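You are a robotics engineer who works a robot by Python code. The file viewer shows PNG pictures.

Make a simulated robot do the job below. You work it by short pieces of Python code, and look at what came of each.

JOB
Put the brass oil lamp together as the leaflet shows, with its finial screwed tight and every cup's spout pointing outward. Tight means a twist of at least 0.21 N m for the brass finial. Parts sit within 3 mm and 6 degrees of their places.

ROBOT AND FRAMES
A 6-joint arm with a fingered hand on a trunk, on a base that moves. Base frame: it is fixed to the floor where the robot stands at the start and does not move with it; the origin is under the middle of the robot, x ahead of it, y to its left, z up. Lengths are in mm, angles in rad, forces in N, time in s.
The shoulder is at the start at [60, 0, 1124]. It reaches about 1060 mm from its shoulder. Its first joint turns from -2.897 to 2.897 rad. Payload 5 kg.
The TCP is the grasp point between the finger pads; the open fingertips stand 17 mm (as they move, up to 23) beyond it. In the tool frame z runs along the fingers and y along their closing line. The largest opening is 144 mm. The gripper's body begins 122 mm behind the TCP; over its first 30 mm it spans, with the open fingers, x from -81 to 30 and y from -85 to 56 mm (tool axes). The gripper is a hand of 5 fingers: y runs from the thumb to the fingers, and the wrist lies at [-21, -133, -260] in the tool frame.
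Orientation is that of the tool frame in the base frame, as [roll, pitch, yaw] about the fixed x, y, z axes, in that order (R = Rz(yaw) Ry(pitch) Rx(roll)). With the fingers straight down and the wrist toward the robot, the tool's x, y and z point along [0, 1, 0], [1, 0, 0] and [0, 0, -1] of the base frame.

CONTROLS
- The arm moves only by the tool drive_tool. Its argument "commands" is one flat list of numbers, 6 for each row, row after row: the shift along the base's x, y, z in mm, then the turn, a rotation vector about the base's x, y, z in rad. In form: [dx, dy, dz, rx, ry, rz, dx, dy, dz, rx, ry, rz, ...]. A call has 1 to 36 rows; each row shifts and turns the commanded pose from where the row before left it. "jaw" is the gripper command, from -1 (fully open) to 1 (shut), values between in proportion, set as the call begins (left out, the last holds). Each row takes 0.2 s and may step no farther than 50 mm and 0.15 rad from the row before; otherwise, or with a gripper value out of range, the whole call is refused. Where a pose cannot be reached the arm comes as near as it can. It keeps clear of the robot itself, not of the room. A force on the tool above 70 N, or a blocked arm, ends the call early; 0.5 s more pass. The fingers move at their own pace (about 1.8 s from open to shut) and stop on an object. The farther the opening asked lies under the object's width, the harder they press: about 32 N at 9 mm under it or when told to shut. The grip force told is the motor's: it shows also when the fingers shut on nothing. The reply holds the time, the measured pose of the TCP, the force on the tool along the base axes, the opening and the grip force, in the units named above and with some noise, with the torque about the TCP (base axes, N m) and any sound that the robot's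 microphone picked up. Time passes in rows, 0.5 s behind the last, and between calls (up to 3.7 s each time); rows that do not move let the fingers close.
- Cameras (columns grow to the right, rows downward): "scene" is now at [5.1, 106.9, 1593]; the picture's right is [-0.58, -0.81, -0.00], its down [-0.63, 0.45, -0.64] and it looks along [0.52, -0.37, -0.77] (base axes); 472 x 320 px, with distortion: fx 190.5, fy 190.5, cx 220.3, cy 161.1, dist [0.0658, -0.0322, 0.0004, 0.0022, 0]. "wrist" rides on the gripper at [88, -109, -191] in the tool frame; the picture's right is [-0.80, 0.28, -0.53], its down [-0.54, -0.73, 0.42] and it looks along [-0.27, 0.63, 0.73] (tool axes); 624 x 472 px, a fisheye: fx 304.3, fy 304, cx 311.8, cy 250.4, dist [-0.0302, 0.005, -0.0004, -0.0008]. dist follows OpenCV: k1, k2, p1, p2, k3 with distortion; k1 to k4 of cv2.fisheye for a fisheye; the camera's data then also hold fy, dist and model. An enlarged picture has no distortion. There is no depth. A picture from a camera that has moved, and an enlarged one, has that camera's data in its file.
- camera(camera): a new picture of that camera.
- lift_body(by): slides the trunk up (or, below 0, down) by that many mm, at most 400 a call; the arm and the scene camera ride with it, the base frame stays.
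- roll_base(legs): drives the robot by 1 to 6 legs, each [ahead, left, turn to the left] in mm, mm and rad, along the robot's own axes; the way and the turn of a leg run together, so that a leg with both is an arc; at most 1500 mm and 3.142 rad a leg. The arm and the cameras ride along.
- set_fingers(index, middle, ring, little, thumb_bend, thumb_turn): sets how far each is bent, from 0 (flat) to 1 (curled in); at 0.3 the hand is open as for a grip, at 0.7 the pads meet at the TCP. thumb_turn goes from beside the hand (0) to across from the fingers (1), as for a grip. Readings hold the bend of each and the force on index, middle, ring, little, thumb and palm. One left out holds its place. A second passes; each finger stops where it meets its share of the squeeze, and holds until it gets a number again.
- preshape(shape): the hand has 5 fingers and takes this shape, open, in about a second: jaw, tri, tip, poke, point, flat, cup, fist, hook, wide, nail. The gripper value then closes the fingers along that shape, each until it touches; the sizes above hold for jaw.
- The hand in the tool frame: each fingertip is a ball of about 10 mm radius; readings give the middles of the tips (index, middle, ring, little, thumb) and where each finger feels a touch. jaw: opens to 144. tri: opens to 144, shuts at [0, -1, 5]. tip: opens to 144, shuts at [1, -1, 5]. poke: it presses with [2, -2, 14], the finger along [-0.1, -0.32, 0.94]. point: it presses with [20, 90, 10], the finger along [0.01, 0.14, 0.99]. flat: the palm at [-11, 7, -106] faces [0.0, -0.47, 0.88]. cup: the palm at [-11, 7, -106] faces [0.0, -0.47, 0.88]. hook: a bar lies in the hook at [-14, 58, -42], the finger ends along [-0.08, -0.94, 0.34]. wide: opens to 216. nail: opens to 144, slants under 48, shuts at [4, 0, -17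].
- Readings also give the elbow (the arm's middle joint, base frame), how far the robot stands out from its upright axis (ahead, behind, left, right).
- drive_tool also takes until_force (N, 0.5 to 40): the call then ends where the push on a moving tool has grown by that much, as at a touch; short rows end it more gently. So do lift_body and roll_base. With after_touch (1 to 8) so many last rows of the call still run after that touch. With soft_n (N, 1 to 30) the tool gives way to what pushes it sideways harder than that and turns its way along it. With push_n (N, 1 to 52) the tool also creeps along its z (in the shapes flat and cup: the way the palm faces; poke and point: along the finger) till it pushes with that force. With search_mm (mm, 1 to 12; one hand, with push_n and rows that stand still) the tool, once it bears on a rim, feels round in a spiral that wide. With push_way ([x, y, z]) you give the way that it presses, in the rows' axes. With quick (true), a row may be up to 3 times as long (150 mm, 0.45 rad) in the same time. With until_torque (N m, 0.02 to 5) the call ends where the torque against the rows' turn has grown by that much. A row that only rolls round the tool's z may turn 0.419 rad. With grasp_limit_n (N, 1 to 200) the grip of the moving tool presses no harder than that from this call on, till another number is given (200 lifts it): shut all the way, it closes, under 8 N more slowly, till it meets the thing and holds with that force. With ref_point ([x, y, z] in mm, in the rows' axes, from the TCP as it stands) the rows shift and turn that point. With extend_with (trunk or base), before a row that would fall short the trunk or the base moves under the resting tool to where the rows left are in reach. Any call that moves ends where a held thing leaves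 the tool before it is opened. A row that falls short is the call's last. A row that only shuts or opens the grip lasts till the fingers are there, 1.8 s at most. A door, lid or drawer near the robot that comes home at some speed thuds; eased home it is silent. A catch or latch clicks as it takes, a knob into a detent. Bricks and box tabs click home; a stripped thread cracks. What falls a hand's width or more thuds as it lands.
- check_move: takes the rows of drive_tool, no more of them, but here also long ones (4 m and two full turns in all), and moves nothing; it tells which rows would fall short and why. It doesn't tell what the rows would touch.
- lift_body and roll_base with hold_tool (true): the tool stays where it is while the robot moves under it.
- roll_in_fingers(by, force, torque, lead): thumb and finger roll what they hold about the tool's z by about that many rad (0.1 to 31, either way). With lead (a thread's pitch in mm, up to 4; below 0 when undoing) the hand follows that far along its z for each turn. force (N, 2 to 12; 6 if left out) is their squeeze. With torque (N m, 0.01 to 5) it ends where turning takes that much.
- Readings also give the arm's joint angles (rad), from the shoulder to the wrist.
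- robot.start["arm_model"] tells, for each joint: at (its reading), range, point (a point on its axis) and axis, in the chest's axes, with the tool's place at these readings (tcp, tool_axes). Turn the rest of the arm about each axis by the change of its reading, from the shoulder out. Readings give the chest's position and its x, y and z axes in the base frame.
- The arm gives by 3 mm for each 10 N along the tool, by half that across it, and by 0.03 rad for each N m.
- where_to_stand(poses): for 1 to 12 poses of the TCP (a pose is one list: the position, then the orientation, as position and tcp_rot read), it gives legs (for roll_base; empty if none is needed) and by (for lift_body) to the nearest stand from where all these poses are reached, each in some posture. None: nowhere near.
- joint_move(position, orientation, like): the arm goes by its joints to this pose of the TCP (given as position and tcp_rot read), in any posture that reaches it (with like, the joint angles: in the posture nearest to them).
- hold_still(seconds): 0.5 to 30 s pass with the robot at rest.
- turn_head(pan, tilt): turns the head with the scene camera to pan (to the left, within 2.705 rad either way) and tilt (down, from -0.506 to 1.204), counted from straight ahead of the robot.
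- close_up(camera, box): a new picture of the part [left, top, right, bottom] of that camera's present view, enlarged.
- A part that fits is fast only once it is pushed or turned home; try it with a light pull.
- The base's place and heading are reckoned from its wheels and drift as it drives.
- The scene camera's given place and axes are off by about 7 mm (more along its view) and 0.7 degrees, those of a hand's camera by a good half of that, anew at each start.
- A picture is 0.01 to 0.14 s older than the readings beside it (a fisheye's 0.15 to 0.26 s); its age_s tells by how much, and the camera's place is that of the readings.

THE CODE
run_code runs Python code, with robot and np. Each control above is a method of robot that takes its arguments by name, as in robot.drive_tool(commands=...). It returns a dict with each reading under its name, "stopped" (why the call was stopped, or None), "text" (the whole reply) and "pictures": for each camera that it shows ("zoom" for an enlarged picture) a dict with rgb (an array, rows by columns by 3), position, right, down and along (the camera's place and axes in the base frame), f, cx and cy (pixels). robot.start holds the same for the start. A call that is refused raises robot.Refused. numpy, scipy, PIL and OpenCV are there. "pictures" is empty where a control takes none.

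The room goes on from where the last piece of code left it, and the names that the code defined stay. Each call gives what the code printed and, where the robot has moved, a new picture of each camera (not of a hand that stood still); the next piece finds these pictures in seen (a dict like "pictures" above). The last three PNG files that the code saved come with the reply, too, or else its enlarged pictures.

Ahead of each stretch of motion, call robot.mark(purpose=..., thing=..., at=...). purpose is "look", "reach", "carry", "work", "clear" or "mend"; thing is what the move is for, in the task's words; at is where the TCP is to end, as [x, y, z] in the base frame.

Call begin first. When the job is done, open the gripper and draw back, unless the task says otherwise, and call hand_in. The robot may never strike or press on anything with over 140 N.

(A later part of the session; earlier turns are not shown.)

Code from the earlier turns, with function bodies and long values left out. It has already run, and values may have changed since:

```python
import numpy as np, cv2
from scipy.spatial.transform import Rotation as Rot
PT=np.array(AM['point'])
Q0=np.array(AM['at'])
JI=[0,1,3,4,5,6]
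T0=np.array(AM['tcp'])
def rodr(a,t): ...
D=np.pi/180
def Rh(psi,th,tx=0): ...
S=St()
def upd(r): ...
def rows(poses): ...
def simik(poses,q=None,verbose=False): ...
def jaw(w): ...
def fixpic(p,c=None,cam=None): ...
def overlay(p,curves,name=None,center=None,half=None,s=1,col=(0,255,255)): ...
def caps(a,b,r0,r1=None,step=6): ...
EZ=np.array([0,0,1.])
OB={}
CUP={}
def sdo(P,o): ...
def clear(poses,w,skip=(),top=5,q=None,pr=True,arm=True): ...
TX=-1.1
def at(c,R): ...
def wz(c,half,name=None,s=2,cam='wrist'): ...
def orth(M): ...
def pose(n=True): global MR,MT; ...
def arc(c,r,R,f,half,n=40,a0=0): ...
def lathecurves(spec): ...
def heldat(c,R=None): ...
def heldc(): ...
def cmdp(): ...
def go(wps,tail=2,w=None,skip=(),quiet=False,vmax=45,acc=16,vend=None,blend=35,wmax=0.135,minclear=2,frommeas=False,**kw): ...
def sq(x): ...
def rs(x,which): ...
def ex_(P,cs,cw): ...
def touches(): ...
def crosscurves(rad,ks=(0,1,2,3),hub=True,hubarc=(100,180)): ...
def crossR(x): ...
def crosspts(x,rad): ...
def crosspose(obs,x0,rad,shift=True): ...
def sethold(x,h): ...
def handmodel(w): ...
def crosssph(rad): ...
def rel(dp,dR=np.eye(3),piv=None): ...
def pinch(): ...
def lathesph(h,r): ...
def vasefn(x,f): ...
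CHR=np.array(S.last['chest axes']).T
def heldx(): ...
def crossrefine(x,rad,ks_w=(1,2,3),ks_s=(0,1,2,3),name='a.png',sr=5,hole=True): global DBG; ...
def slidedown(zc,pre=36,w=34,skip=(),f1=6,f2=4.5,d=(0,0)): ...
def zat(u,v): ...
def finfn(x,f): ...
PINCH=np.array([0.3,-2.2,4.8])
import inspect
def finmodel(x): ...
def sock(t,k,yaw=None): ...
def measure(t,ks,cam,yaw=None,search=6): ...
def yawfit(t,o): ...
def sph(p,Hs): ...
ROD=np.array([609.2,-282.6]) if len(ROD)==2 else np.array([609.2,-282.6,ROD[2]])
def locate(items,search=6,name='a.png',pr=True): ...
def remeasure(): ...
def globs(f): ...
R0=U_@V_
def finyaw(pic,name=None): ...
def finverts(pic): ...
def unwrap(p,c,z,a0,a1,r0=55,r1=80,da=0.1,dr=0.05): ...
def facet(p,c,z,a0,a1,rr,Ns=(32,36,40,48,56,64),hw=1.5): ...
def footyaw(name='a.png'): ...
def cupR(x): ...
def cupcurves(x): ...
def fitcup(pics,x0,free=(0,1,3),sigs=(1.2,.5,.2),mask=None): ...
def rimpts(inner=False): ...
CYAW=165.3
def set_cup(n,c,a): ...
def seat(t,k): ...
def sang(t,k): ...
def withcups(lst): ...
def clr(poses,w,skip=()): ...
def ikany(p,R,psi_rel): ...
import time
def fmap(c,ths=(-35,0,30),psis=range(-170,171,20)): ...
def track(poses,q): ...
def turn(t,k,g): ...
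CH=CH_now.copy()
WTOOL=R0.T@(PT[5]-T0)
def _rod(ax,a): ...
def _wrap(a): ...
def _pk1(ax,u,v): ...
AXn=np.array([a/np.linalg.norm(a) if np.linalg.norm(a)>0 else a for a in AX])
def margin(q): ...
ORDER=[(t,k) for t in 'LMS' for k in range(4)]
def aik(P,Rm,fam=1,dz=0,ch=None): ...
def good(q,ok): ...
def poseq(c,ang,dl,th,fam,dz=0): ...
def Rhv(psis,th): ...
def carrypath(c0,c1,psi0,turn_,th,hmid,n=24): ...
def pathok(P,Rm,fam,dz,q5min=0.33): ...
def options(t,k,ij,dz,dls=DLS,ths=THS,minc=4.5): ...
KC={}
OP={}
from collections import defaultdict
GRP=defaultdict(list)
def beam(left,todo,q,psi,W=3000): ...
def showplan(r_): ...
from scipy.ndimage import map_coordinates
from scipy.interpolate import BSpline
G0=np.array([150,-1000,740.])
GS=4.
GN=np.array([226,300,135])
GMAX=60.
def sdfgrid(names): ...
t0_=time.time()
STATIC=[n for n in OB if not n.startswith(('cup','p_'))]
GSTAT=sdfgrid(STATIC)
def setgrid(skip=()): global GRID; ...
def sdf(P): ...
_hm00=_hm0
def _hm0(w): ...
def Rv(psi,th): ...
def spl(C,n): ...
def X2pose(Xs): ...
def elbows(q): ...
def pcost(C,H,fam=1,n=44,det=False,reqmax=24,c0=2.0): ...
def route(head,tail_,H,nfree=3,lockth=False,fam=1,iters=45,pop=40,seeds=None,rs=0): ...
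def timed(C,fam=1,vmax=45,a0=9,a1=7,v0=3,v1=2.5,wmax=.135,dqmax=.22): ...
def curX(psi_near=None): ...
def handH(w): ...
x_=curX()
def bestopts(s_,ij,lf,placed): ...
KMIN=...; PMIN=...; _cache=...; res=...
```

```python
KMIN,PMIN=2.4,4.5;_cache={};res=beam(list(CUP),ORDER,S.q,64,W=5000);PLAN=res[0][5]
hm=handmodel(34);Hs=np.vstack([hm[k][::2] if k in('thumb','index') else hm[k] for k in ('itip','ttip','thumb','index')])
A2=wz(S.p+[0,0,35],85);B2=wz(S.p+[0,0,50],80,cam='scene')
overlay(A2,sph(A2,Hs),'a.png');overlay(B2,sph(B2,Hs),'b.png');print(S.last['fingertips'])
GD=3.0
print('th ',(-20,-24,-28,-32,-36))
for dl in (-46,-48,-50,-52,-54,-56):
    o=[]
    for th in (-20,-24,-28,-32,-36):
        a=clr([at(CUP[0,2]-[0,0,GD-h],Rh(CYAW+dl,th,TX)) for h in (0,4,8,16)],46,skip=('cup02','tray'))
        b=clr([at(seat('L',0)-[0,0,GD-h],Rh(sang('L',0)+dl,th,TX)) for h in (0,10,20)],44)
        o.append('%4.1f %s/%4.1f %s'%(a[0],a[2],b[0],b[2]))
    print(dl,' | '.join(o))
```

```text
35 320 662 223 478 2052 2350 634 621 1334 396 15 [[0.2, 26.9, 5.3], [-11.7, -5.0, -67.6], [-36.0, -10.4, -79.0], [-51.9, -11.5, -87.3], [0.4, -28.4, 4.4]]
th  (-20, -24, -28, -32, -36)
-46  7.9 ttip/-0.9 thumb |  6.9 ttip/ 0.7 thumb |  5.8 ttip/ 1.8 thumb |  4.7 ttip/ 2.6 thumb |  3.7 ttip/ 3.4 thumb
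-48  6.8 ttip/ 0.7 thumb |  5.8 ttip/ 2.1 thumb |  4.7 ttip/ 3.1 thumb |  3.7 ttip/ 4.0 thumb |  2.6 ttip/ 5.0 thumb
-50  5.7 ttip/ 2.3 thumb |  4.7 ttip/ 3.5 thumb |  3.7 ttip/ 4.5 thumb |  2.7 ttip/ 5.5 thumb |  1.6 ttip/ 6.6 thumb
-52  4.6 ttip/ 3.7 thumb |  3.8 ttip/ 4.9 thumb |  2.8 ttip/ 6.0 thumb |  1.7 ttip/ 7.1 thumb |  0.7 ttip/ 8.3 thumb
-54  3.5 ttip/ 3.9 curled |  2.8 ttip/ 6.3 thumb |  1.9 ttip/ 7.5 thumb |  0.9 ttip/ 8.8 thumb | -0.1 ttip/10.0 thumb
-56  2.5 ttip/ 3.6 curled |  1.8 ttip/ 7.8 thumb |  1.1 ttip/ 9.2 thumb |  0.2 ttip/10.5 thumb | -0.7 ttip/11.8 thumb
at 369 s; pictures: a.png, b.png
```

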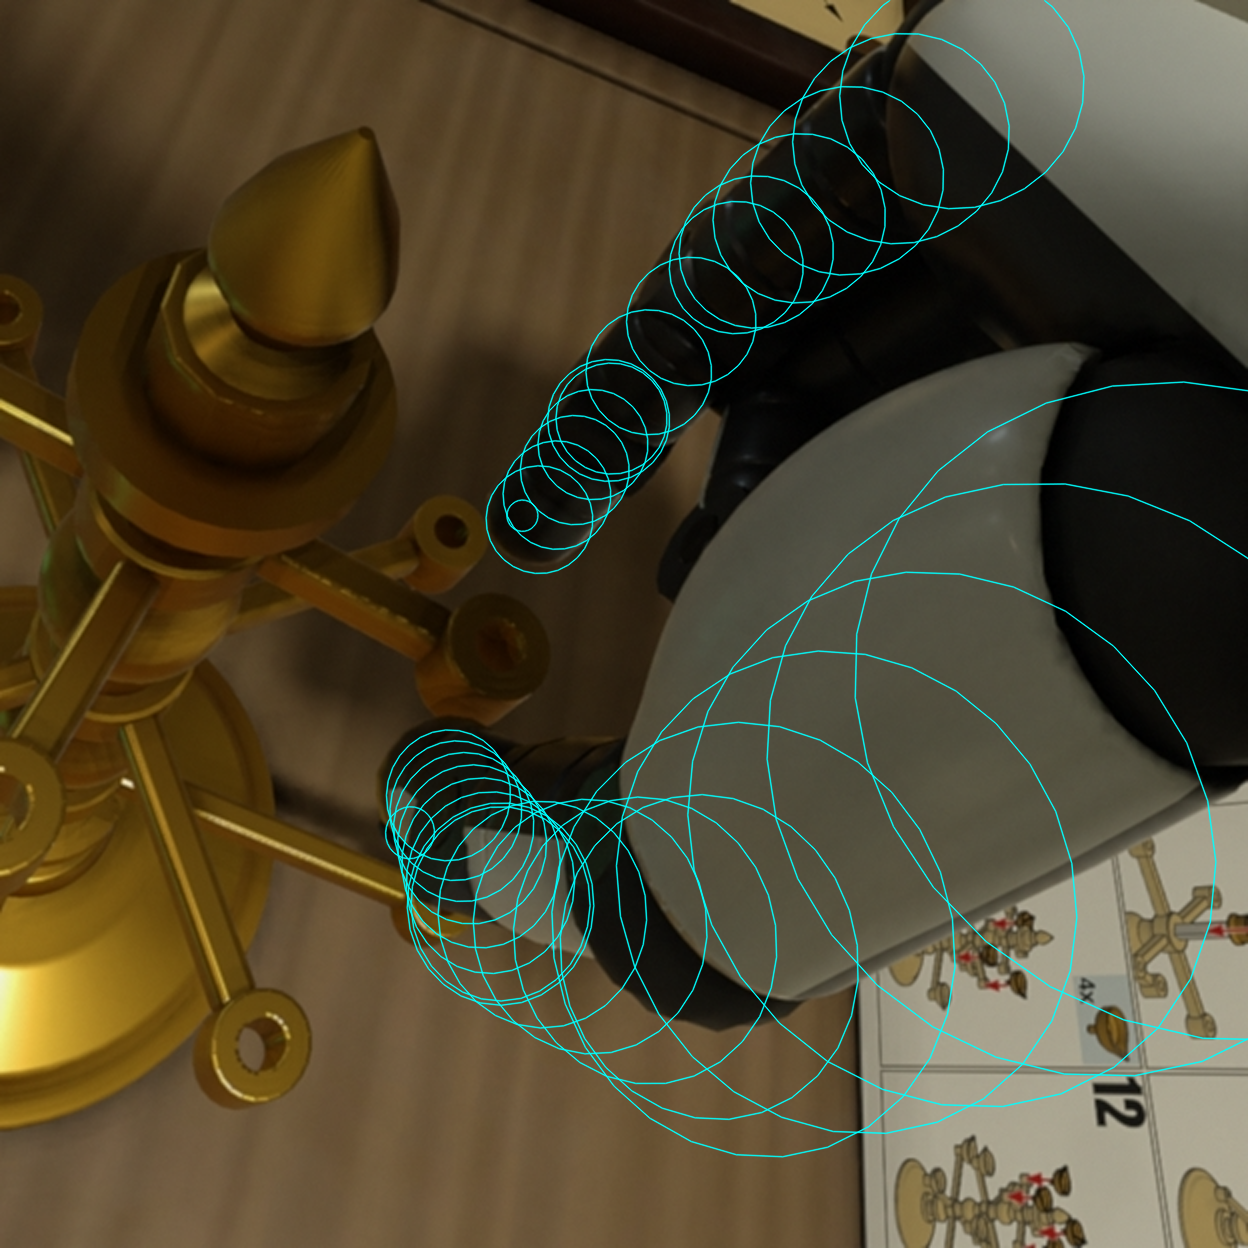

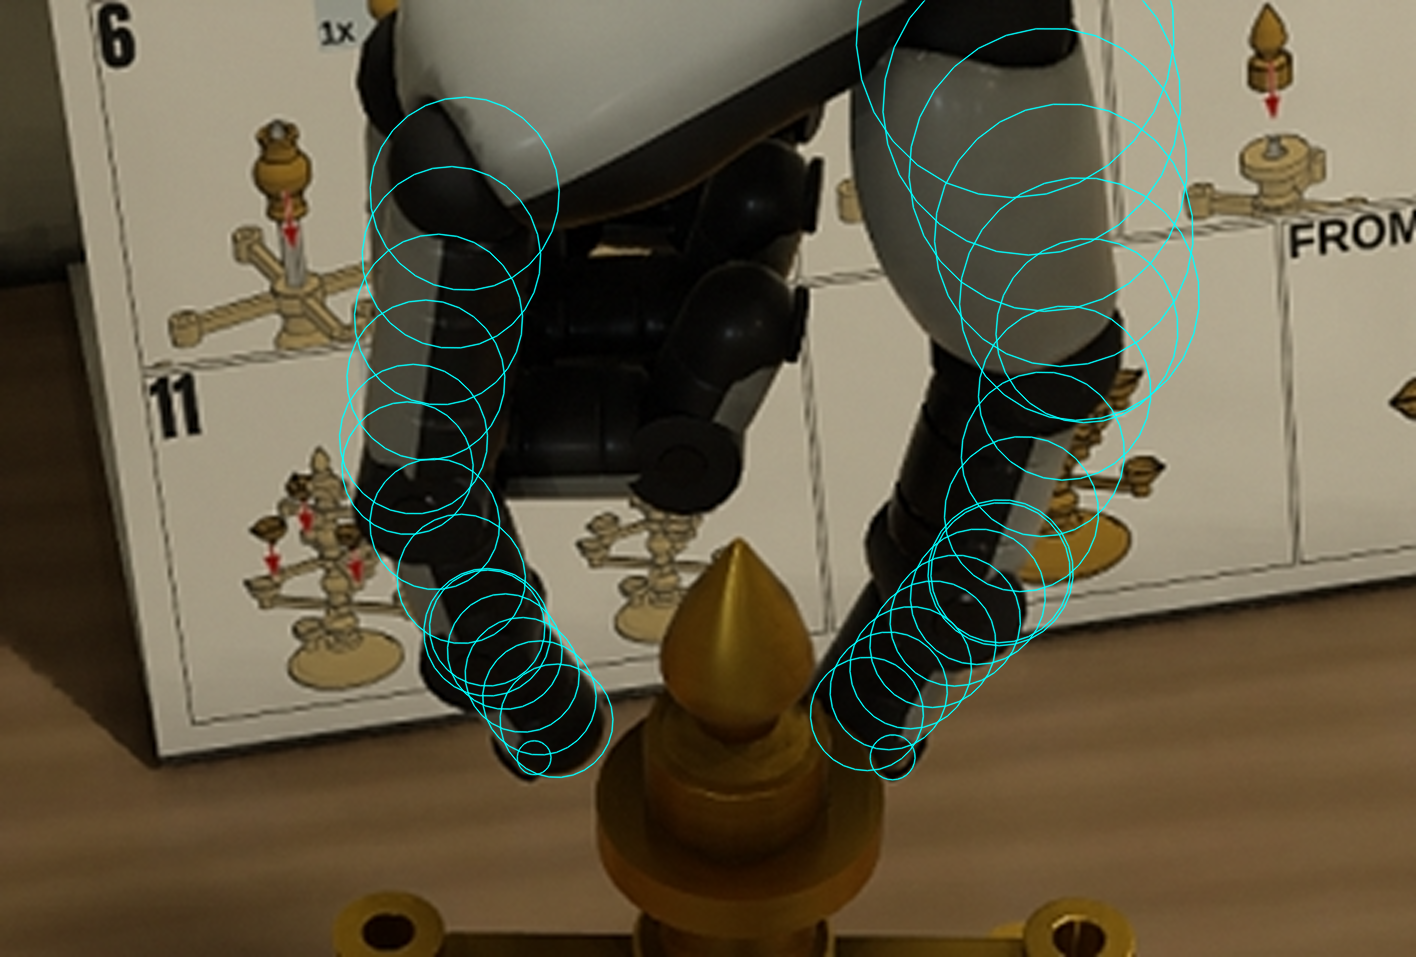

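```python
def _hm0(w):
    h_=_hm00(w);h=w/2+10.5;e=h-27.5
    ip=(1,-42.3-.75*e,-24);mcp=(3,-54.5-.35*e,-71)
    h_['ttip']=np.vstack([caps((0,-h,4),ip,10.3,11.3),[[0,-h-5,13.5,4]]]);h_['itip']=np.vstack([h_['itip'],[[0,h+4,13,3]]])
    h_['thumb']=np.vstack([[[*ip,13.5]],caps(ip,mcp,12.5,16),caps(mcp,(4,-43,-125),18,24)])
    h_['index']=np.vstack([h_['index'],[[5,49+.55*e,-42,13.5]]])
    return h_
hm=handmodel(34);Hs=np.vstack([hm[k][::2] if k in('thumb','index') else hm[k] for k in ('itip','ttip','thumb','index')])
overlay(A2,sph(A2,Hs),'a.png',center=S.p+[0,0,35],half=85,s=700);overlay(B2,sph(B2,Hs),'b.png',center=S.p+[0,0,50],half=80,s=700)
WP=47;t0_=time.time()
DL2=[s*d for s in (1,-1) for d in (46,51,56,62,75,90,105,118,124,130,135)];TH2=[-40,-35,-30,-25,-20,-12,-5,3,10,17,24,30,35]
PC={}
for t,low in (('L',''),('M','L'),('S','LM')):
    withcups([(u,k) for u in low+t for k in range(4) if (u,k)!=(t,1)])
    sk=[n for n in OB if n.startswith('cup') or n in('leaflet','wall','mugs','tray','table')]
    for dl in DL2:
        for th in TH2: PC[t,dl,th]=clr([at(seat(t,1)-[0,0,GD]+[0,0,h],Rh(sang(t,1)+dl,th,TX)) for h in (0,10,20)],WP,sk)[0]
withcups(ORDER);KC={};FAMS=(1,)
for ij in CUP:
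    for dl in DL2:
        for th in TH2:
            if not any(poseq(CUP[ij],CYAW,dl,th,f)[1] for f in FAMS): continue
            o=clear([at(CUP[ij]-[0,0,GD]+[0,0,h],Rh(CYAW+dl,th,TX)) for h in (0,8,20,38)],WP,skip=('cup%d%d'%ij,'tray','table'),pr=False,arm=False)
            KC[ij,dl,th]=({(int(n[3]),int(n[4])):d for d,n,_,_ in o if n.startswith('cup') and d<12},min(d for d,n,_,_ in o if not n.startswith(('cup','p_'))),{(n[2],int(n[3])):d for d,n,_,_ in o if n.startswith('p_') and d<20})
withcups([]);OP={}
for t,k in ORDER:
  d0=(sang(t,k)-CYAW)%360
  for fam in FAMS:
    for dl in DL2:
        for th in TH2:
            if PC[t,dl,th]<4.5: continue
            qb,ob=poseq(seat(t,k),sang(t,k),dl,th,fam)
            if not ob: continue
            for ij in CUP:
                if (ij,dl,th) not in KC or KC[ij,dl,th][1]<6: continue
                best=None
                for tn in (d0,d0-360):
                    if abs(tn)>290 or best: continue
                    for hm in (60,180):
                        q=pathok(*carrypath(CUP[ij]+[0,0,40],seat(t,k)+[0,0,30],CYAW+dl,tn,th,hm),fam,0)
                        if q is not None: best=dict(fam=fam,dl=dl,th=th,tn=tn,hm=hm,qa=q[0],qb=q[-1],trav=np.abs(np.diff(q,axis=0)).sum(0).max(),pc=PC[t,dl,th],ij=ij,mq=min(margin(q).min(),.4),q5=np.abs(q[:,5]).min());break
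                if best: OP.setdefault((t,k),[]).append(best)
GRP=defaultdict(list)
for s_ in ORDER:
    for e in OP[s_]: GRP[s_,e['ij']].append(e)
for KMIN,PMIN in ((2.4,5),(3.5,6.5),(4.5,6.5)):
    _cache={};res=beam(list(CUP),ORDER,S.q,64,W=5000);print()
    if res: showplan(res[0]);globals()['RES%d'%KMIN]=res
print(time.time()-t0_)
```

```text
36 499 1549 1098 1126 3684 3166 676 887 1295 264 8 
47.7
('L', 0) (0, 2) A dl -46 th -30 turn 172 hm 60 pick 6.1 25.1 place 5.1 marg 0.40 q5 1.54 [ 0.8  0.8  1.6 -0.2  1.8  2.2] [-0.3  0.7  1.5 -1.3  1.5  1. ]
('L', 1) (0, 3) A dl 90 th 3 turn -98 hm 60 pick 12 22.0 place 17.3 marg 0.21 q5 0.67 [ 0.4  0.4  2.3 -1.5  0.7  2.2] [-0.2  0.8  1.4 -0.5  2.   2.8]
('L', 3) (1, 0) A dl -46 th -35 turn 82 hm 60 pick 4.6 14.4 place 5.8 marg 0.40 q5 1.67 [0.6 0.7 1.7 0.1 1.7 2.3] [ 0.2  0.8  1.3 -1.   2.3  1.3]
('L', 2) (1, 2) A dl -46 th -30 turn -8 hm 60 pick 6.1 25.1 place 5.1 marg 0.26 q5 1.40 [ 0.7  0.9  1.4 -0.2  1.9  2.2] [0.4 0.2 2.3 0.4 1.4 2.6]
('M', 2) (0, 1) A dl -56 th -40 turn 36 hm 60 pick 5.7 37.6 place 7.2 marg 0.40 q5 1.64 [0.8 0.7 1.9 0.1 1.6 2.1] [ 0.4  0.4  1.8 -0.2  2.1  2. ]
('M', 0) (0, 0) A dl -75 th -25 turn 216 hm 60 pick 12 14.5 place 16.1 marg 0.34 q5 1.29 [0.7 0.5 2.1 0.4 1.3 2.7] [-0.4  0.4  1.8 -1.3  1.4  1. ]
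('M', 1) (1, 3) A dl 90 th 3 turn -54 hm 60 pick 12 29.8 place 16.6 marg 0.40 q5 0.73 [ 0.4  0.5  2.1 -1.4  0.7  2.1] [-0.4  0.4  1.7 -0.9  2.   2.3]
('M', 3) (1, 1) A dl -75 th -20 turn 126 hm 60 pick 12 45.0 place 14.7 marg 0.17 q5 1.44 [0.7 0.7 1.8 0.3 1.4 2.8] [-0.   0.7  1.2 -1.2  2.3  1.3]
('S', 2) (2, 2) A dl 51 th 3 turn -12 hm 60 pick 8.1 78.7 place 11.0 marg 0.40 q5 1.40 [ 0.2  0.8  1.6 -1.1  1.4  2. ] [-0.3  0.3  1.7 -1.   2.2  2.1]
('S', 1) (2, 3) A dl 90 th -5 turn -102 hm 60 pick 12 23.7 place 17.6 marg 0.35 q5 0.97 [ 0.3  0.7  1.8 -1.2  1.   1.7] [-0.1  0.5  1.3 -0.7  2.4  2.5]
('S', 0) (2, 1) A dl -51 th -12 turn 168 hm 60 pick 8.4 51.3 place 10.6 marg 0.27 q5 1.53 [ 0.5  0.9  1.3 -0.2  1.9  2.7] [-0.3  0.3  1.7 -1.2  1.5  1.1]
('S', 3) (2, 0) A dl 75 th -30 turn 78 hm 60 pick 12 18.4 place 12.0 marg 0.40 q5 1.24 [ 0.   1.   1.2 -1.2  1.9  1.2] [-0.3  0.   2.1 -1.3  1.2  0.8]
26 203 388 179 189 361 217 18 66 192 159 8 
50.8
('L', 2) (1, 1) A dl -51 th -25 turn -8 hm 60 pick 4.7 41.6 place 6.9 marg 0.24 q5 1.35 [ 0.6  0.8  1.6 -0.   1.7  2.5] [0.3 0.2 2.3 0.4 1.3 2.8]
('L', 1) (1, 0) A dl -56 th -40 turn 262 hm 60 pick 10.5 11.4 place 13.6 marg 0.18 q5 0.76 [0.7 0.7 1.8 0.3 1.6 2.2] [-0.6  0.2  2.4 -2.1  0.8  1.4]
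('L', 3) (1, 3) A dl -56 th -30 turn 82 hm 60 pick 5.6 13.4 place 11.0 marg 0.40 q5 1.92 [ 0.8  0.9  1.3 -0.1  1.9  2.3] [ 0.2  0.8  1.4 -0.9  2.3  1.5]
('L', 0) (0, 2) A dl -51 th -25 turn 172 hm 60 pick 4.7 40.8 place 6.9 marg 0.40 q5 1.51 [ 0.8  0.8  1.6 -0.1  1.7  2.4] [-0.3  0.7  1.5 -1.2  1.5  1.1]
('M', 1) (1, 2) A dl 90 th 3 turn -54 hm 60 pick 12 41.1 place 16.6 marg 0.40 q5 0.80 [ 0.3  0.4  2.1 -1.4  0.8  2.1] [-0.4  0.4  1.7 -0.9  2.   2.3]
('M', 2) (0, 1) A dl -56 th -40 turn 36 hm 60 pick 5.7 37.6 place 7.2 marg 0.40 q5 1.64 [0.8 0.7 1.9 0.1 1.6 2.1] [ 0.4  0.4  1.8 -0.2  2.1  2. ]
('M', 0) (0, 0) A dl -75 th -25 turn 216 hm 60 pick 12 14.5 place 16.1 marg 0.34 q5 1.29 [0.7 0.5 2.1 0.4 1.3 2.7] [-0.4  0.4  1.8 -1.3  1.4  1. ]
('M', 3) (0, 3) A dl -75 th -20 turn 126 hm 60 pick 12 11.6 place 14.7 marg 0.33 q5 1.62 [0.9 0.7 1.6 0.  1.6 2.7] [-0.   0.7  1.2 -1.2  2.3  1.3]
('S', 2) (2, 2) A dl 51 th 3 turn -12 hm 60 pick 8.1 78.7 place 11.0 marg 0.40 q5 1.40 [ 0.2  0.8  1.6 -1.1  1.4  2. ] [-0.3  0.3  1.7 -1.   2.2  2.1]
('S', 1) (2, 3) A dl 90 th -5 turn -102 hm 60 pick 12 23.7 place 17.6 marg 0.35 q5 0.97 [ 0.3  0.7  1.8 -1.2  1.   1.7] [-0.1  0.5  1.3 -0.7  2.4  2.5]
('S', 0) (2, 1) A dl -51 th -12 turn 168 hm 60 pick 8.4 51.3 place 10.6 marg 0.27 q5 1.53 [ 0.5  0.9  1.3 -0.2  1.9  2.7] [-0.3  0.3  1.7 -1.2  1.5  1.1]
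('S', 3) (2, 0) A dl 75 th -30 turn 78 hm 60 pick 12 18.4 place 12.0 marg 0.40 q5 1.24 [ 0.   1.   1.2 -1.2  1.9  1.2] [-0.3  0.   2.1 -1.3  1.2  0.8]
15 108 227 113 149 214 116 14 47 138 117 8 
50.8
('L', 2) (1, 1) A dl -51 th -25 turn -8 hm 60 pick 4.7 41.6 place 6.9 marg 0.24 q5 1.35 [ 0.6  0.8  1.6 -0.   1.7  2.5] [0.3 0.2 2.3 0.4 1.3 2.8]
('L', 1) (1, 0) A dl -56 th -40 turn 262 hm 60 pick 10.5 11.4 place 13.6 marg 0.18 q5 0.76 [0.7 0.7 1.8 0.3 1.6 2.2] [-0.6  0.2  2.4 -2.1  0.8  1.4]
('L', 3) (1, 3) A dl -56 th -30 turn 82 hm 60 pick 5.6 13.4 place 11.0 marg 0.40 q5 1.92 [ 0.8  0.9  1.3 -0.1  1.9  2.3] [ 0.2  0.8  1.4 -0.9  2.3  1.5]
('L', 0) (0, 2) A dl -51 th -25 turn 172 hm 60 pick 4.7 40.8 place 6.9 marg 0.40 q5 1.51 [ 0.8  0.8  1.6 -0.1  1.7  2.4] [-0.3  0.7  1.5 -1.2  1.5  1.1]
('M', 1) (1, 2) A dl 90 th 3 turn -54 hm 60 pick 12 41.1 place 16.6 marg 0.40 q5 0.80 [ 0.3  0.4  2.1 -1.4  0.8  2.1] [-0.4  0.4  1.7 -0.9  2.   2.3]
('M', 2) (0, 1) A dl -56 th -40 turn 36 hm 60 pick 5.7 37.6 place 7.2 marg 0.40 q5 1.64 [0.8 0.7 1.9 0.1 1.6 2.1] [ 0.4  0.4  1.8 -0.2  2.1  2. ]
('M', 0) (0, 0) A dl -75 th -25 turn 216 hm 60 pick 12 14.5 place 16.1 marg 0.34 q5 1.29 [0.7 0.5 2.1 0.4 1.3 2.7] [-0.4  0.4  1.8 -1.3  1.4  1. ]
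('M', 3) (0, 3) A dl -75 th -20 turn 126 hm 60 pick 12 11.6 place 14.7 marg 0.33 q5 1.62 [0.9 0.7 1.6 0.  1.6 2.7] [-0.   0.7  1.2 -1.2  2.3  1.3]
('S', 2) (2, 2) A dl 51 th 3 turn -12 hm 60 pick 8.1 78.7 place 11.0 marg 0.40 q5 1.40 [ 0.2  0.8  1.6 -1.1  1.4  2. ] [-0.3  0.3  1.7 -1.   2.2  2.1]
('S', 1) (2, 3) A dl 90 th -5 turn -102 hm 60 pick 12 23.7 place 17.6 marg 0.35 q5 0.97 [ 0.3  0.7  1.8 -1.2  1.   1.7] [-0.1  0.5  1.3 -0.7  2.4  2.5]
('S', 0) (2, 1) A dl -51 th -12 turn 168 hm 60 pick 8.4 51.3 place 10.6 marg 0.27 q5 1.53 [ 0.5  0.9  1.3 -0.2  1.9  2.7] [-0.3  0.3  1.7 -1.2  1.5  1.1]
('S', 3) (2, 0) A dl 75 th -30 turn 78 hm 60 pick 12 18.4 place 12.0 marg 0.40 q5 1.24 [ 0.   1.   1.2 -1.2  1.9  1.2] [-0.3  0.   2.1 -1.3  1.2  0.8]
39.57865905761719
at 369 s; pictures: a.png, b.png
```

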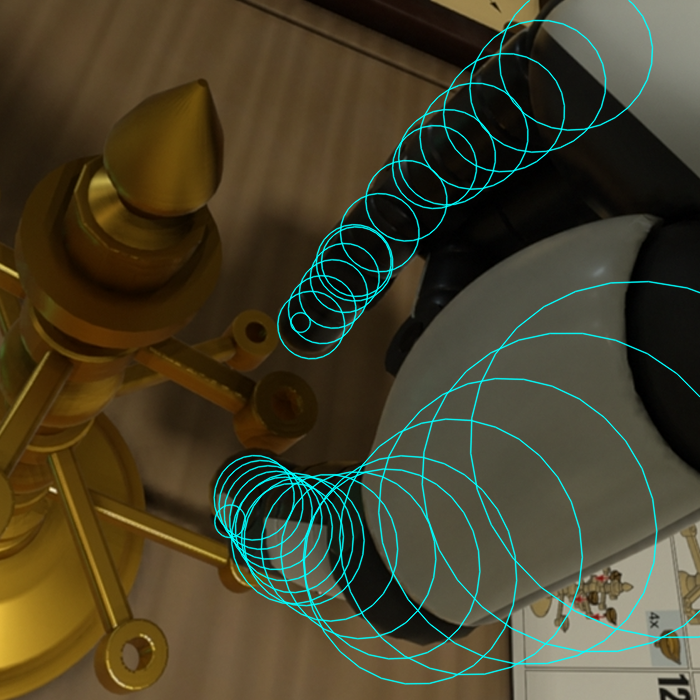

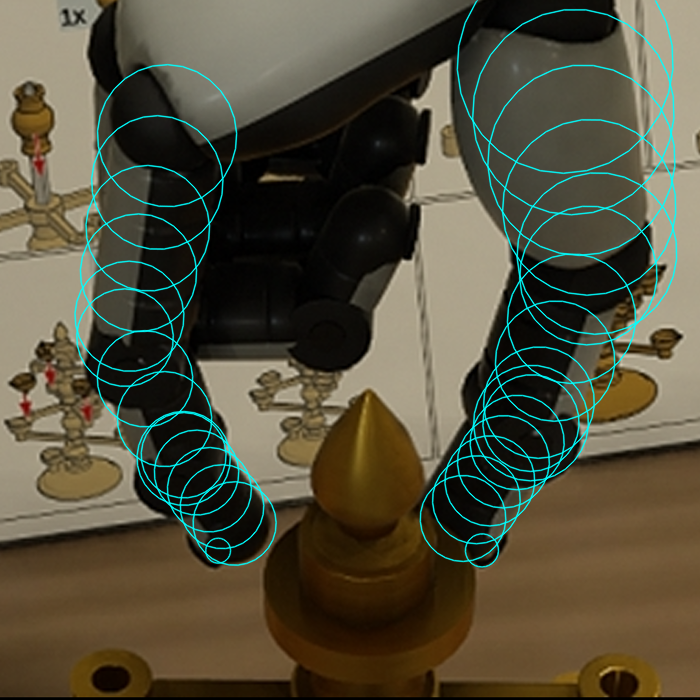

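```python
PLAN=[(('L',0),(0,2),-49,-30,172),(('L',1),(0,3),90,2,-98),(('L',3),(1,0),-47,-35,82),(('L',2),(1,2),-49,-29,-8),
      (('M',2),(0,1),-57,-38,36),(('M',0),(0,0),-73,-27,216),(('M',1),(1,3),90,2,-54),(('M',3),(1,1),-73,-22,126),
      (('S',2),(2,2),53,2,-12),(('S',1),(2,3),90,-5,-102),(('S',0),(2,1),-53,-15,168),(('S',3),(2,0),75,-30,78)]
def vfk(q):
    n=len(q);Rm=np.tile(np.eye(3),(n,1,1));t=np.zeros((n,3));pts=[]
    for j in JI:
        pts.append(Rm@PT[j]+t);Rj=_rod(AXn[j],q[:,j]-Q0[j]);t=np.einsum('nij,nj->ni',Rm,PT[j]-Rj@PT[j])+t;Rm=Rm@Rj
    return (Rm@T0+t)@CHR.T+CH,CHR@Rm@R0,np.stack(pts,1)@CHR.T+CH
def stepsz(P,Rm,q,vmax=45,wmax=.135,dqmax=.22):
    w_=np.arccos(np.clip((np.einsum('nij,nij->n',Rm[1:],Rm[:-1])-1)/2,-1,1))
    return np.maximum.reduce([np.linalg.norm(np.diff(P,axis=0),axis=1),w_/wmax*vmax,np.abs(np.diff(q,axis=0)).max(1)/dqmax*vmax])+1e-6
def jcost(C,H,n=70,det=False):
    q=spl(C,n);P,Rm,pts=vfk(q)
    W_=P[:,None]+np.einsum('nij,mj->nmi',Rm,H[:,:3]);d=sdf(W_)-H[:,3]
    de=np.minimum(np.linalg.norm(W_-W_[0],axis=-1)*.3+np.maximum(d[0],0)*.85,np.linalg.norm(W_-W_[-1],axis=-1)*.3+np.maximum(d[-1],0)*.85)
    v=np.maximum(0,np.minimum(30,de)-d);A_=pts[:,2,None]+(pts[:,4]-pts[:,2])[:,None]*np.linspace(0,1,12)[None,:,None];va=np.maximum(0,59.5-sdf(A_))
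    L_=stepsz(P,Rm,q).sum()/45+1.0*np.linalg.norm(np.diff(P,axis=0),axis=1).sum()/45+.3*np.abs(np.diff(q,axis=0)).sum()
    pen=(v.max(1)**2).sum()*.15+(va**2).sum()*.5+(np.maximum(0,.14-margin(q))**2).sum()*2000+(np.maximum(0,.6-np.abs(q[:,5]))**2).sum()*150+(np.maximum(0,.8-q[:,3])**2).sum()*100
    if det: return dict(L=round(L_,1),pen=round(pen,2),viol=round(float(v.max()),1),dmid=round(float(d[n//5:-n//5].min()),1),q5=(q[:,5].min().round(2),q[:,5].max().round(2)),zmax=P[:,2].max().round(),len=np.linalg.norm(np.diff(P,axis=0),axis=1).sum().round())
    return L_+pen+np.abs(np.diff(C,2,axis=0)).sum()*.5
def jroute(head,tail_,H,nfree=4,iters=90,pop=50):
    rng=np.random.default_rng(0);hq=aik(*X2pose(np.array(head,float)))[0];tq=aik(*X2pose(np.array(tail_,float)))[0]
    s=np.linspace(0,1,nfree+2)[1:-1,None];mu=hq[-1]+(tq[0]-hq[-1])*s;f=lambda m: jcost(np.vstack([hq,m,tq]),H)
    sg=np.tile([.12,.12,0,.15,.25,.25,.3],(nfree,1));bm,bf=mu,f(mu)
    for it in range(iters):
        Ms=mu+sg*rng.standard_normal((pop,nfree,7));Ms[0]=bm;fs_=np.array([f(m) for m in Ms]);o=np.argsort(fs_)[:pop//5]
        if fs_[o[0]]<bf: bm,bf=Ms[o[0]],fs_[o[0]]
        sg=.8*sg+.2*np.sqrt(((Ms[o]-mu)**2).mean(0));mu=Ms[o].mean(0)
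    C=np.vstack([hq,bm,tq]);print(jcost(C,H,det=True));return C
def timeit(P,Rm,q,vmax=45,a0=9,a1=7,v0=3,v1=2.5):
    ds=stepsz(P,Rm,q,vmax);s=np.r_[0,np.cumsum(ds)];sm=(s[1:]+s[:-1])/2
    v=np.minimum.reduce([np.full(len(sm),vmax*1.),np.sqrt(v0**2+2*a0*sm),np.sqrt(v1**2+2*a1*(s[-1]-sm))])
    tg=np.diff(P,axis=0)/ds[:,None];ku=np.linalg.norm(np.gradient(tg,axis=0),axis=1)/ds;v=np.minimum(v,np.sqrt(14/np.maximum(ku,1e-6)))
    for i in range(1,len(v)): v[i]=min(v[i],np.sqrt(v[i-1]**2+2*12*ds[i]))
    for i in range(len(v)-2,-1,-1): v[i]=min(v[i],np.sqrt(v[i+1]**2+2*12*ds[i]))
    tt=np.r_[0,np.cumsum(ds/v)];n=int(np.ceil(tt[-1]));return np.interp(np.linspace(0,tt[-1],n+1),tt,np.arange(len(P)))
def _samp(Y,u): return np.stack([np.interp(u,np.arange(len(Y)),Y[:,a]) for a in range(Y.shape[1])],1)
def jtimed(C,**kw):
    q=spl(C,700);P,Rm,_=vfk(q);P,Rm,_=vfk(_samp(q,timeit(P,Rm,q,**kw)));return list(zip(P,Rm))
def timed(C,fam=1,**kw):
    Xs=spl(C,700);P,Rm=X2pose(Xs);P,Rm=X2pose(_samp(Xs,timeit(P,Rm,aik(P,Rm,fam)[0],**kw)));return list(zip(P,Rm))
def up(x,h,v=None): y=np.array(x,float);y[:3]+=np.array([0,0,h]) if v is None else h*np.array(v);return y
def pickX(n): s_,ij,dl,th,tn=PLAN[n];return np.r_[CUP[ij]-[0,0,GD],CYAW+dl,th]
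HELDSPH=None;setgrid();x0=curX();x1=up(pickX(0),24)
t0_=time.time();C=jroute([x0,up(x0,18),up(x0,40)+[10,-8,0,0,0]],[up(x1,40),up(x1,15),x1],handH(47));ps=jtimed(C);print(len(ps),time.time()-t0_)
clear(ps,47,top=4)
for p,R in ps[::4]: print(p.round(),R[:,2].round(2))
rw=rows(ps);print(robot.check_move(commands=rw[:36].ravel().tolist())['text'])
print(robot.check_move(commands=rows(ps[::2]+[ps[-1]]).ravel().tolist())['text'])
```

```text
{'L': np.float64(56.1), 'pen': np.float64(580.43), 'viol': 18.0, 'dmid': 7.0, 'q5': (np.float64(1.4), np.float64(1.84)), 'zmax': np.float64(1048.0), 'len': np.float64(631.0)}
44 21.488333463668823
clear [(5.6, 's_S', 'ttip', 13), (13.7, 'cup02', 'ttip', 43), (16.7, 's_M', 'itip', 15), (18.1, 'cup01', 'itip', 43)]
[ 663. -306. 1004.] [-0.15  0.09 -0.99]
[ 677. -299. 1040.] [-0.22  0.15 -0.96]
[ 701. -277. 1047.] [-0.32  0.41 -0.86]
[ 697. -311. 1020.] [-0.28  0.67 -0.68]
[ 605. -407.  945.] [-0.19  0.87 -0.45]
[ 465. -457.  890.] [-0.08  0.98 -0.19]
[ 461. -441.  906.] [ 0.04  1.   -0.08]
[ 477. -452.  885.] [ 0.36  0.92 -0.15]
[ 477. -475.  859.] [ 0.57  0.74 -0.36]
[ 472. -501.  848.] [ 0.61  0.49 -0.63]
[ 463. -520.  844.] [ 0.47  0.27 -0.84]
every row is in reach
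fingertips at the last pose, as now bent (base frame): [[455.0, -482.0, 837.0], [439.0, -531.0, 900.0], [441.0, -523.0, 926.0], [441.0, -519.0, 944.0], [496.0, -516.0, 852.0]]
every row is in reach
fingertips at the last pose, as now bent (base frame): [[452.0, -496.0, 814.0], [443.0, -539.0, 884.0], [459.0, -536.0, 905.0], [468.0, -533.0, 921.0], [476.0, -545.0, 815.0]]
at 369 s; pictures: scene, wrist
```

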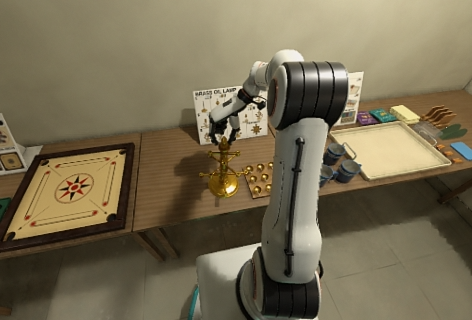

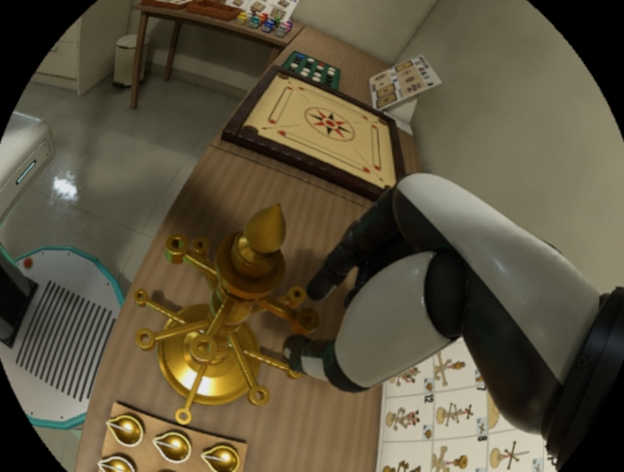

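```python
def jroute(head,tail_,H,nfree=5,iters=70,pop=50):
    rng=np.random.default_rng(0);hq=aik(*X2pose(np.array(head,float)))[0];tq=aik(*X2pose(np.array(tail_,float)))[0]
    s=np.linspace(0,1,nfree+2)[1:-1,None];f=lambda m: jcost(np.vstack([hq,m,tq]),H);c=[]
    for e1 in (1,.5,.3):
        for e6 in (1,1.3):
            for b1 in (0,-.15,-.3):
                for b0 in (0,.15,.3):
                    m=hq[-1]+(tq[0]-hq[-1])*s**np.array([e1,1,1,1,1,1,e6]);m[:,1]+=b1*4*(s*(1-s))[:,0];m[:,0]+=b0*4*(s*(1-s))[:,0];c.append(m)
    mu=min(c,key=f);sg=np.tile([.06,.06,0,.08,.12,.12,.15],(nfree,1));bm,bf=mu,f(mu)
    for it in range(iters):
        Ms=mu+sg*rng.standard_normal((pop,nfree,7));Ms[0]=bm;fs_=np.array([f(m) for m in Ms]);o=np.argsort(fs_)[:pop//5]
        if fs_[o[0]]<bf: bm,bf=Ms[o[0]],fs_[o[0]]
        sg=.8*sg+.2*np.sqrt(((Ms[o]-mu)**2).mean(0));mu=Ms[o].mean(0)
    C=np.vstack([hq,bm,tq]);print(jcost(C,H,det=True));return C
t0_=time.time();C=jroute([x0,up(x0,20),up(x0,48)+[12,-12,0,0,0]],[up(x1,40),up(x1,15),x1],handH(47));ps=jtimed(C);print(len(ps),time.time()-t0_)
clear(ps,47,top=5)
for p,R in ps[::3]: print(p.round(),R[:,2].round(2),clear([(p,R)],47,pr=False,arm=False)[0])
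```

```text
{'L': np.float64(56.6), 'pen': np.float64(481.63), 'viol': 18.0, 'dmid': 12.0, 'q5': (np.float64(1.32), np.float64(1.82)), 'zmax': np.float64(1030.0), 'len': np.float64(586.0)}
47 13.959686517715454
clear [(10.2, 's_S', 'ttip', 0), (13.7, 'cup02', 'ttip', 46), (14.3, 's_M', 'itip', 17), (18.1, 'cup01', 'itip', 46), (19.7, 'cup03', 'ttip', 46)]
[ 663. -306. 1004.] [-0.15  0.09 -0.99] (10.2, 's_S', 'ttip', 0)
[ 673. -314. 1030.] [-0.14  0.08 -0.99] (23.1, 's_S', 'ttip', 0)
[ 700. -327.  981.] [-0.06 -0.   -1.  ] (34.1, 's_S', 'ttip', 0)
[ 708. -323. 1007.] [-0.1   0.04 -0.99] (26.7, 's_S', 'ttip', 0)
[ 670. -345. 1004.] [-0.28  0.21 -0.94] (19.8, 's_S', 'itip', 0)
[ 625. -371.  984.] [-0.41  0.43 -0.8 ] (27.1, 's_S', 'ttip', 0)
[ 582. -393.  964.] [-0.44  0.65 -0.62] (23.1, 's_M', 'itip', 0)
[ 543. -411.  945.] [-0.37  0.83 -0.42] (53.6, 's_L', 'itip', 0)
[ 511. -426.  928.] [-0.21  0.95 -0.23] (55.8, 's_L', 'itip', 0)
[ 486. -439.  912.] [ 0.02  1.   -0.09] (55.7, 'cup11', 'index', 0)
[ 478. -454.  898.] [ 0.27  0.96 -0.04] (39.0, 'cup02', 'index', 0)
[ 503. -472.  890.] [ 0.52  0.84 -0.16] (39.8, 'cup02', 'index', 0)
[ 517. -488.  866.] [ 0.68  0.64 -0.35] (36.7, 'cup02', 'index', 0)
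[ 501. -501.  844.] [ 0.69  0.44 -0.58] (25.9, 'cup01', 'itip', 0)
[ 473. -516.  847.] [ 0.53  0.29 -0.8 ] (37.3, 'cup01', 'itip', 0)
[ 461. -522.  825.] [ 0.44  0.24 -0.87] (19.1, 'cup02', 'ttip', 0)
at 369 s; pictures: none, as the robot has not moved
```

```python
GMAX=85.;t0_=time.time();GSTAT=sdfgrid(STATIC);setgrid();print(time.time()-t0_)
src=inspect.getsource(pcost).replace('59.5-da','78-da');exec(src)
src=inspect.getsource(jcost).replace('59.5-sdf','78-sdf');exec(src)
```

```text
21.910789489746094
at 369 s; pictures: none, as the robot has not moved
```

```python
t0_=time.time();C=jroute([x0,up(x0,20),up(x0,48)+[12,-12,0,0,0]],[up(x1,40),up(x1,15),x1],handH(47));ps=jtimed(C);print(len(ps),time.time()-t0_)
clear(ps,47,top=5)
for p,R in ps[::3]: print(p.round(),R[:,2].round(2),clear([(p,R)],47,pr=False,arm=False)[0])
```

```text
{'L': np.float64(50.9), 'pen': np.float64(0.25), 'viol': 1.0, 'dmid': 30.2, 'q5': (np.float64(1.62), np.float64(1.81)), 'zmax': np.float64(1056.0), 'len': np.float64(443.0)}
38 15.88926911354065
clear [(10.2, 's_S', 'ttip', 0), (13.7, 'cup02', 'ttip', 37), (18.1, 'cup01', 'itip', 37), (19.7, 'cup03', 'ttip', 37), (21.4, 'cup12', 'ttip', 37)]
[ 663. -306. 1004.] [-0.15  0.09 -0.99] (10.2, 's_S', 'ttip', 0)
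[ 667. -318. 1043.] [-0.18  0.1  -0.98] (29.3, 's_S', 'itip', 0)
[ 641. -347. 1056.] [-0.39  0.27 -0.88] (31.1, 's_S', 'itip', 0)
[ 622. -366. 1050.] [-0.48  0.52 -0.71] (35.4, 's_S', 'itip', 0)
[ 611. -375. 1036.] [-0.42  0.74 -0.53] (44.9, 's_S', 'itip', 0)
[ 601. -387. 1017.] [-0.24  0.89 -0.39] (40.1, 's_S', 'ttip', 0)
[ 588. -406.  994.] [-0.01  0.95 -0.32] (38.9, 's_S', 'ttip', 0)
[ 573. -428.  968.] [ 0.24  0.92 -0.31] (58.7, 's_S', 'ttip', 0)
[ 556. -448.  942.] [ 0.45  0.81 -0.37] (72.1, 's_L', 'itip', 0)
[ 535. -469.  916.] [ 0.59  0.65 -0.49] (82.7, 's_L', 'itip', 0)
[ 509. -492.  890.] [ 0.61  0.46 -0.64] (72.1, 'cup01', 'itip', 0)
[ 479. -513.  865.] [ 0.52  0.3  -0.8 ] (53.9, 'cup01', 'itip', 0)
[ 461. -522.  825.] [ 0.44  0.24 -0.87] (19.2, 'cup02', 'ttip', 0)
at 369 s; pictures: none, as the robot has not moved
```

```python
WMAX=.146
def stepsz(P,Rm,q,vmax=45,dqmax=.22):
    w_=np.arccos(np.clip((np.einsum('nij,nij->n',Rm[1:],Rm[:-1])-1)/2,-1,1))
    return np.maximum.reduce([np.linalg.norm(np.diff(P,axis=0),axis=1),w_/WMAX*vmax,np.abs(np.diff(q,axis=0)).max(1)/dqmax*vmax])+1e-6
def goP(ps,tail=2,w=None,skip=(),minclear=1.5,**kw):
    Q,e,s=simik(ps);assert e<0.01,('unreachable',e)
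    if w is not None:
        c=clear(ps,w,skip,top=3);assert c[0][0]>minclear,'too close'
    rw=rows(ps);tail=max(0,min(tail,36-len(rw))) if len(rw)<=36 else tail;rw=np.vstack([rw,np.zeros((tail,6))])
    ck=robot.check_move(commands=rw[:36].ravel().tolist())['text'];assert ck.startswith('every row'),ck
    for i in range(0,len(rw),36):
        r=robot.drive_tool(commands=rw[i:i+36].ravel().tolist(),**kw);upd(r)
        if r['stopped']: break
    pose()
    if r['stopped']: S.sum=np.zeros(3);S.offs=[S.p.copy()];S.Rc=S.R.copy()
    else:
        S.sum=S.sum+rw[:,:3].sum(0);S.offs.append(S.p-S.sum)
        Rc=Rot.from_matrix(ps[-1][1]@ps[0][1].T).as_matrix()@S.Rc
        S.Rc=Rot.from_rotvec(Rot.from_matrix(S.R@Rc.T).as_rotvec()*0.3).as_matrix()@Rc
    print('t',r['time_s'],'rows',len(rw),'smin %.2f'%s,'err',S.p-ps[-1][0],Rot.from_matrix(S.R@ps[-1][1].T).as_rotvec()/D,'F',r.get('mean force',r['wrist_force']),'w',r['width'],'ff',r['finger forces'][0],r['finger forces'][4],'q',np.round(S.q,2),'stop:',r['stopped'],[l for l in r['text'].split('\n') if 'sound' in l or 'heard' in l])
    return r
ps=jtimed(C,a0=12,a1=9);print(len(ps),np.linalg.norm(rows(ps)[:,3:],axis=1).max())
robot.mark(purpose='reach',thing='cup for the low tier',at=list(X2pose(pickX(0)[None])[0][0]))
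r=goP(ps,tail=3,w=47,jaw=jaw(47),grasp_limit_n=8)
print(r['fingertips'])
A=wz(CUP[0,2],75,'a.png');B=wz(CUP[0,2],110,'b.png',cam='scene')
```

```text
36 0.22764679014882766
clear [(10.2, 's_S', 'ttip', 0), (13.7, 'cup02', 'ttip', 35), (18.1, 'cup01', 'itip', 35)]
Traceback (most recent call last):
  File "code152", line 25, in <module>
    r=goP(ps,tail=3,w=47,jaw=jaw(47),grasp_limit_n=8)
  File "code152", line 13, in goP
    r=robot.drive_tool(commands=rw[i:i+36].ravel().tolist(),**kw);upd(r)
Refused: row 5 steps farther than a row can; nothing moved
at 369 s; pictures: scene, wrist
```

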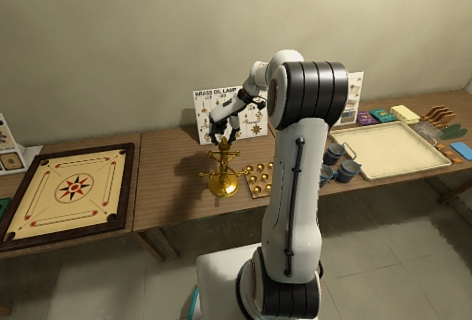

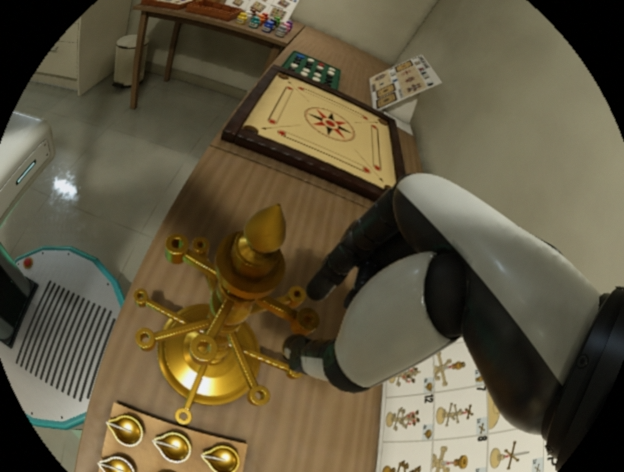

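```python
CHR=orth(CHR)
def stepsz(P,Rm,q,vmax=45,dqmax=.22):
    w_=np.linalg.norm(np.diff(Rm,axis=0),axis=(1,2))/np.sqrt(2)
    return np.maximum.reduce([np.linalg.norm(np.diff(P,axis=0),axis=1),w_/WMAX*vmax,np.abs(np.diff(q,axis=0)).max(1)/dqmax*vmax])+1e-6
C=jroute([x0,up(x0,20),up(x0,48)+[12,-12,0,0,0]],[up(x1,40),up(x1,15),x1],handH(47))
ps=jtimed(C,a0=12,a1=9);print(len(ps),np.linalg.norm(rows(ps)[:,3:],axis=1).round(3),np.linalg.norm(rows(ps)[:,:3],axis=1).round())
clear(ps,47,top=5);print(ps[0][0],cmdp())
```

```text
{'L': np.float64(48.2), 'pen': np.float64(0.26), 'viol': 1.0, 'dmid': 30.0, 'q5': (np.float64(1.62), np.float64(1.82)), 'zmax': np.float64(1054.0), 'len': np.float64(444.0)}
43 [0.   0.01 0.05 0.08 0.12 0.14 0.14 0.14 0.14 0.14 0.14 0.14 0.14 0.14
 0.14 0.14 0.14 0.14 0.14 0.14 0.14 0.14 0.14 0.14 0.14 0.14 0.14 0.14
 0.14 0.14 0.14 0.14 0.14 0.14 0.14 0.14 0.14 0.13 0.1  0.06 0.02 0.  ] [ 9. 19. 13. 11. 12. 12. 10.  9.  8.  7.  7.  7.  8.  8.  9.  9.  9.  9.
  9.  9. 10. 10. 10. 10. 10. 10. 11. 11. 11. 11. 12. 12. 12. 13. 13. 13.
 13. 12. 11. 11. 14.  7.]
clear [(10.2, 's_S', 'ttip', 0), (13.7, 'cup02', 'ttip', 42), (18.1, 'cup01', 'itip', 42), (19.7, 'cup03', 'ttip', 42), (21.4, 'cup12', 'ttip', 42)]
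[ 663.07 -305.57 1004.15] [ 662.99 -305.67 1004.15]
at 369 s; pictures: none, as the robot has not moved
```

```python
WMAX=.195;ps=jtimed(C,a0=12,a1=9);WMAX=.146;print(len(ps))
robot.mark(purpose='reach',thing='cup for the low tier',at=list(X2pose(pickX(0)[None])[0][0]))
r=goP(ps,tail=3,w=47,jaw=jaw(47),grasp_limit_n=8,quick=True)
print(r['fingertips'])
A=wz(CUP[0,2],75,'a.png');B=wz(CUP[0,2],110,'b.png',cam='scene')
```

```text
34
clear [(10.2, 's_S', 'ttip', 0), (13.7, 'cup02', 'ttip', 33), (18.1, 'cup01', 'itip', 33)]
t 376.8 rows 36 smin 0.35 err [ 0.15  0.41 -0.63] [ 0.1   0.33 -0.05] F [0.01, -0.27, -0.04] w 45.6 ff 0.0 0.0 q [ 0.81  0.82  0.    1.61 -0.1   1.74  2.25] stop: None []
[[0.5, 32.4, 6.1], [-12.2, -5.0, -66.1], [-36.0, -10.4, -79.0], [-50.7, -11.6, -88.2], [0.1, -35.4, 3.8]]
Traceback (most recent call last):
  File "code154", line 6, in <module>
    A=wz(CUP[0,2],75,'a.png');B=wz(CUP[0,2],110,'b.png',cam='scene')
  File "code22", line 8, in wz
    return Z(cam,[lo[0],lo[1],hi[0],hi[1]],name,s if cam=='wrist' else 3)
  File "code4", line 39, in Z
    q=up(robot.close_up(camera=cam,box=list(map(float,box)))['pictures']['zoom'],s)
  File "code148", line 43, in up
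    def up(x,h,v=None): y=np.array(x,float);y[:3]+=np.array([0,0,h]) if v is None else h*np.array(v);return y
                          ~~~~~~~~^^^^^^^^^
TypeError: float() argument must be a string or a real number, not 'dict'
at 377 s; pictures: scene, wrist, 869_zoom.png
```

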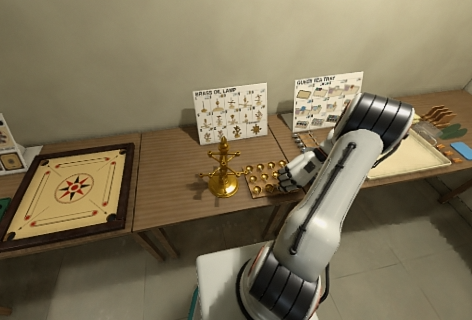

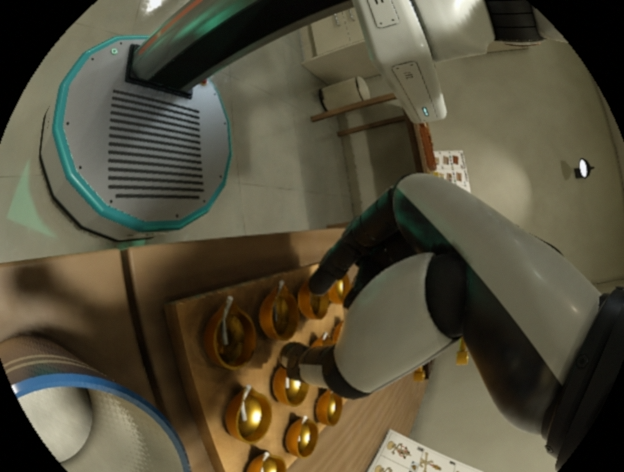

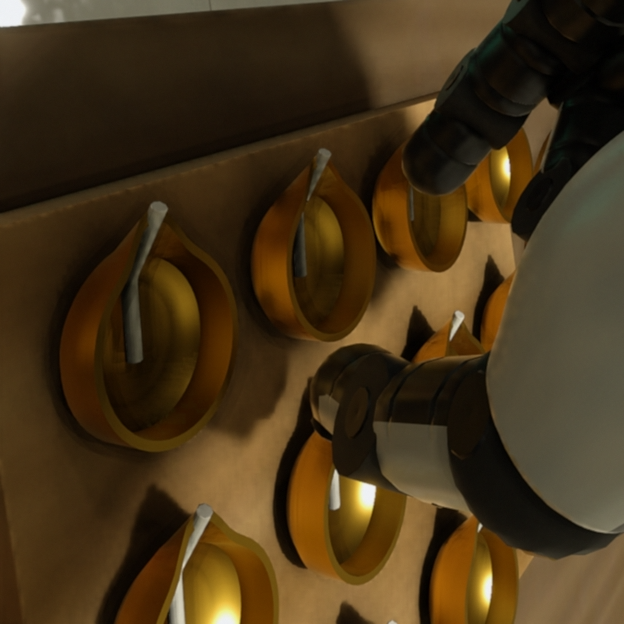

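```python
import linecache,re
src4=''.join(linecache.getlines('code4'));m=re.search(r'^def up\(.*?(?=^\S)',src4,re.S|re.M);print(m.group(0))
upx=up;exec(m.group(0))
def upx(x,h,v=None): y=np.array(x,float);y[:3]+=np.array([0,0,h]) if v is None else h*np.array(v);return y
# any other helper redefined by accident?
names=defaultdict(list)
for i in range(1,160):
    for n in re.findall(r'^def (\w+)',''.join(linecache.getlines('code%d'%i)),re.M): names[n].append(i)
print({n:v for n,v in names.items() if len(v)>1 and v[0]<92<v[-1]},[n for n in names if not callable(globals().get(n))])
A=wz(CUP[0,2]+[0,-15,0],70,'a.png');B=wz(CUP[0,2],110,'b.png',cam='scene')
cv=[c for ij in CUP for c in cupcurves(np.r_[CUP[ij],CYAW,0,0])]
overlay(A,cv,'a.png');overlay(B,cv,'b.png');print(fixpic(A)['position'],OB['mugs'])
```

```text
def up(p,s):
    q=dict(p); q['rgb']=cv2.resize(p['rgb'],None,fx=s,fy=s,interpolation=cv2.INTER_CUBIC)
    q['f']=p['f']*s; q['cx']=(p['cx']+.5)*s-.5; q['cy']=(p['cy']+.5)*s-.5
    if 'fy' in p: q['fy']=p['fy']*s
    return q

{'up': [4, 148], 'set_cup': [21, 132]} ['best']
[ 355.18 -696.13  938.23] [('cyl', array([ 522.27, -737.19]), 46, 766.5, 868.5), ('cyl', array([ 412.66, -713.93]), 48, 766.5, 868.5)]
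at 377 s; pictures: a.png, b.png
```

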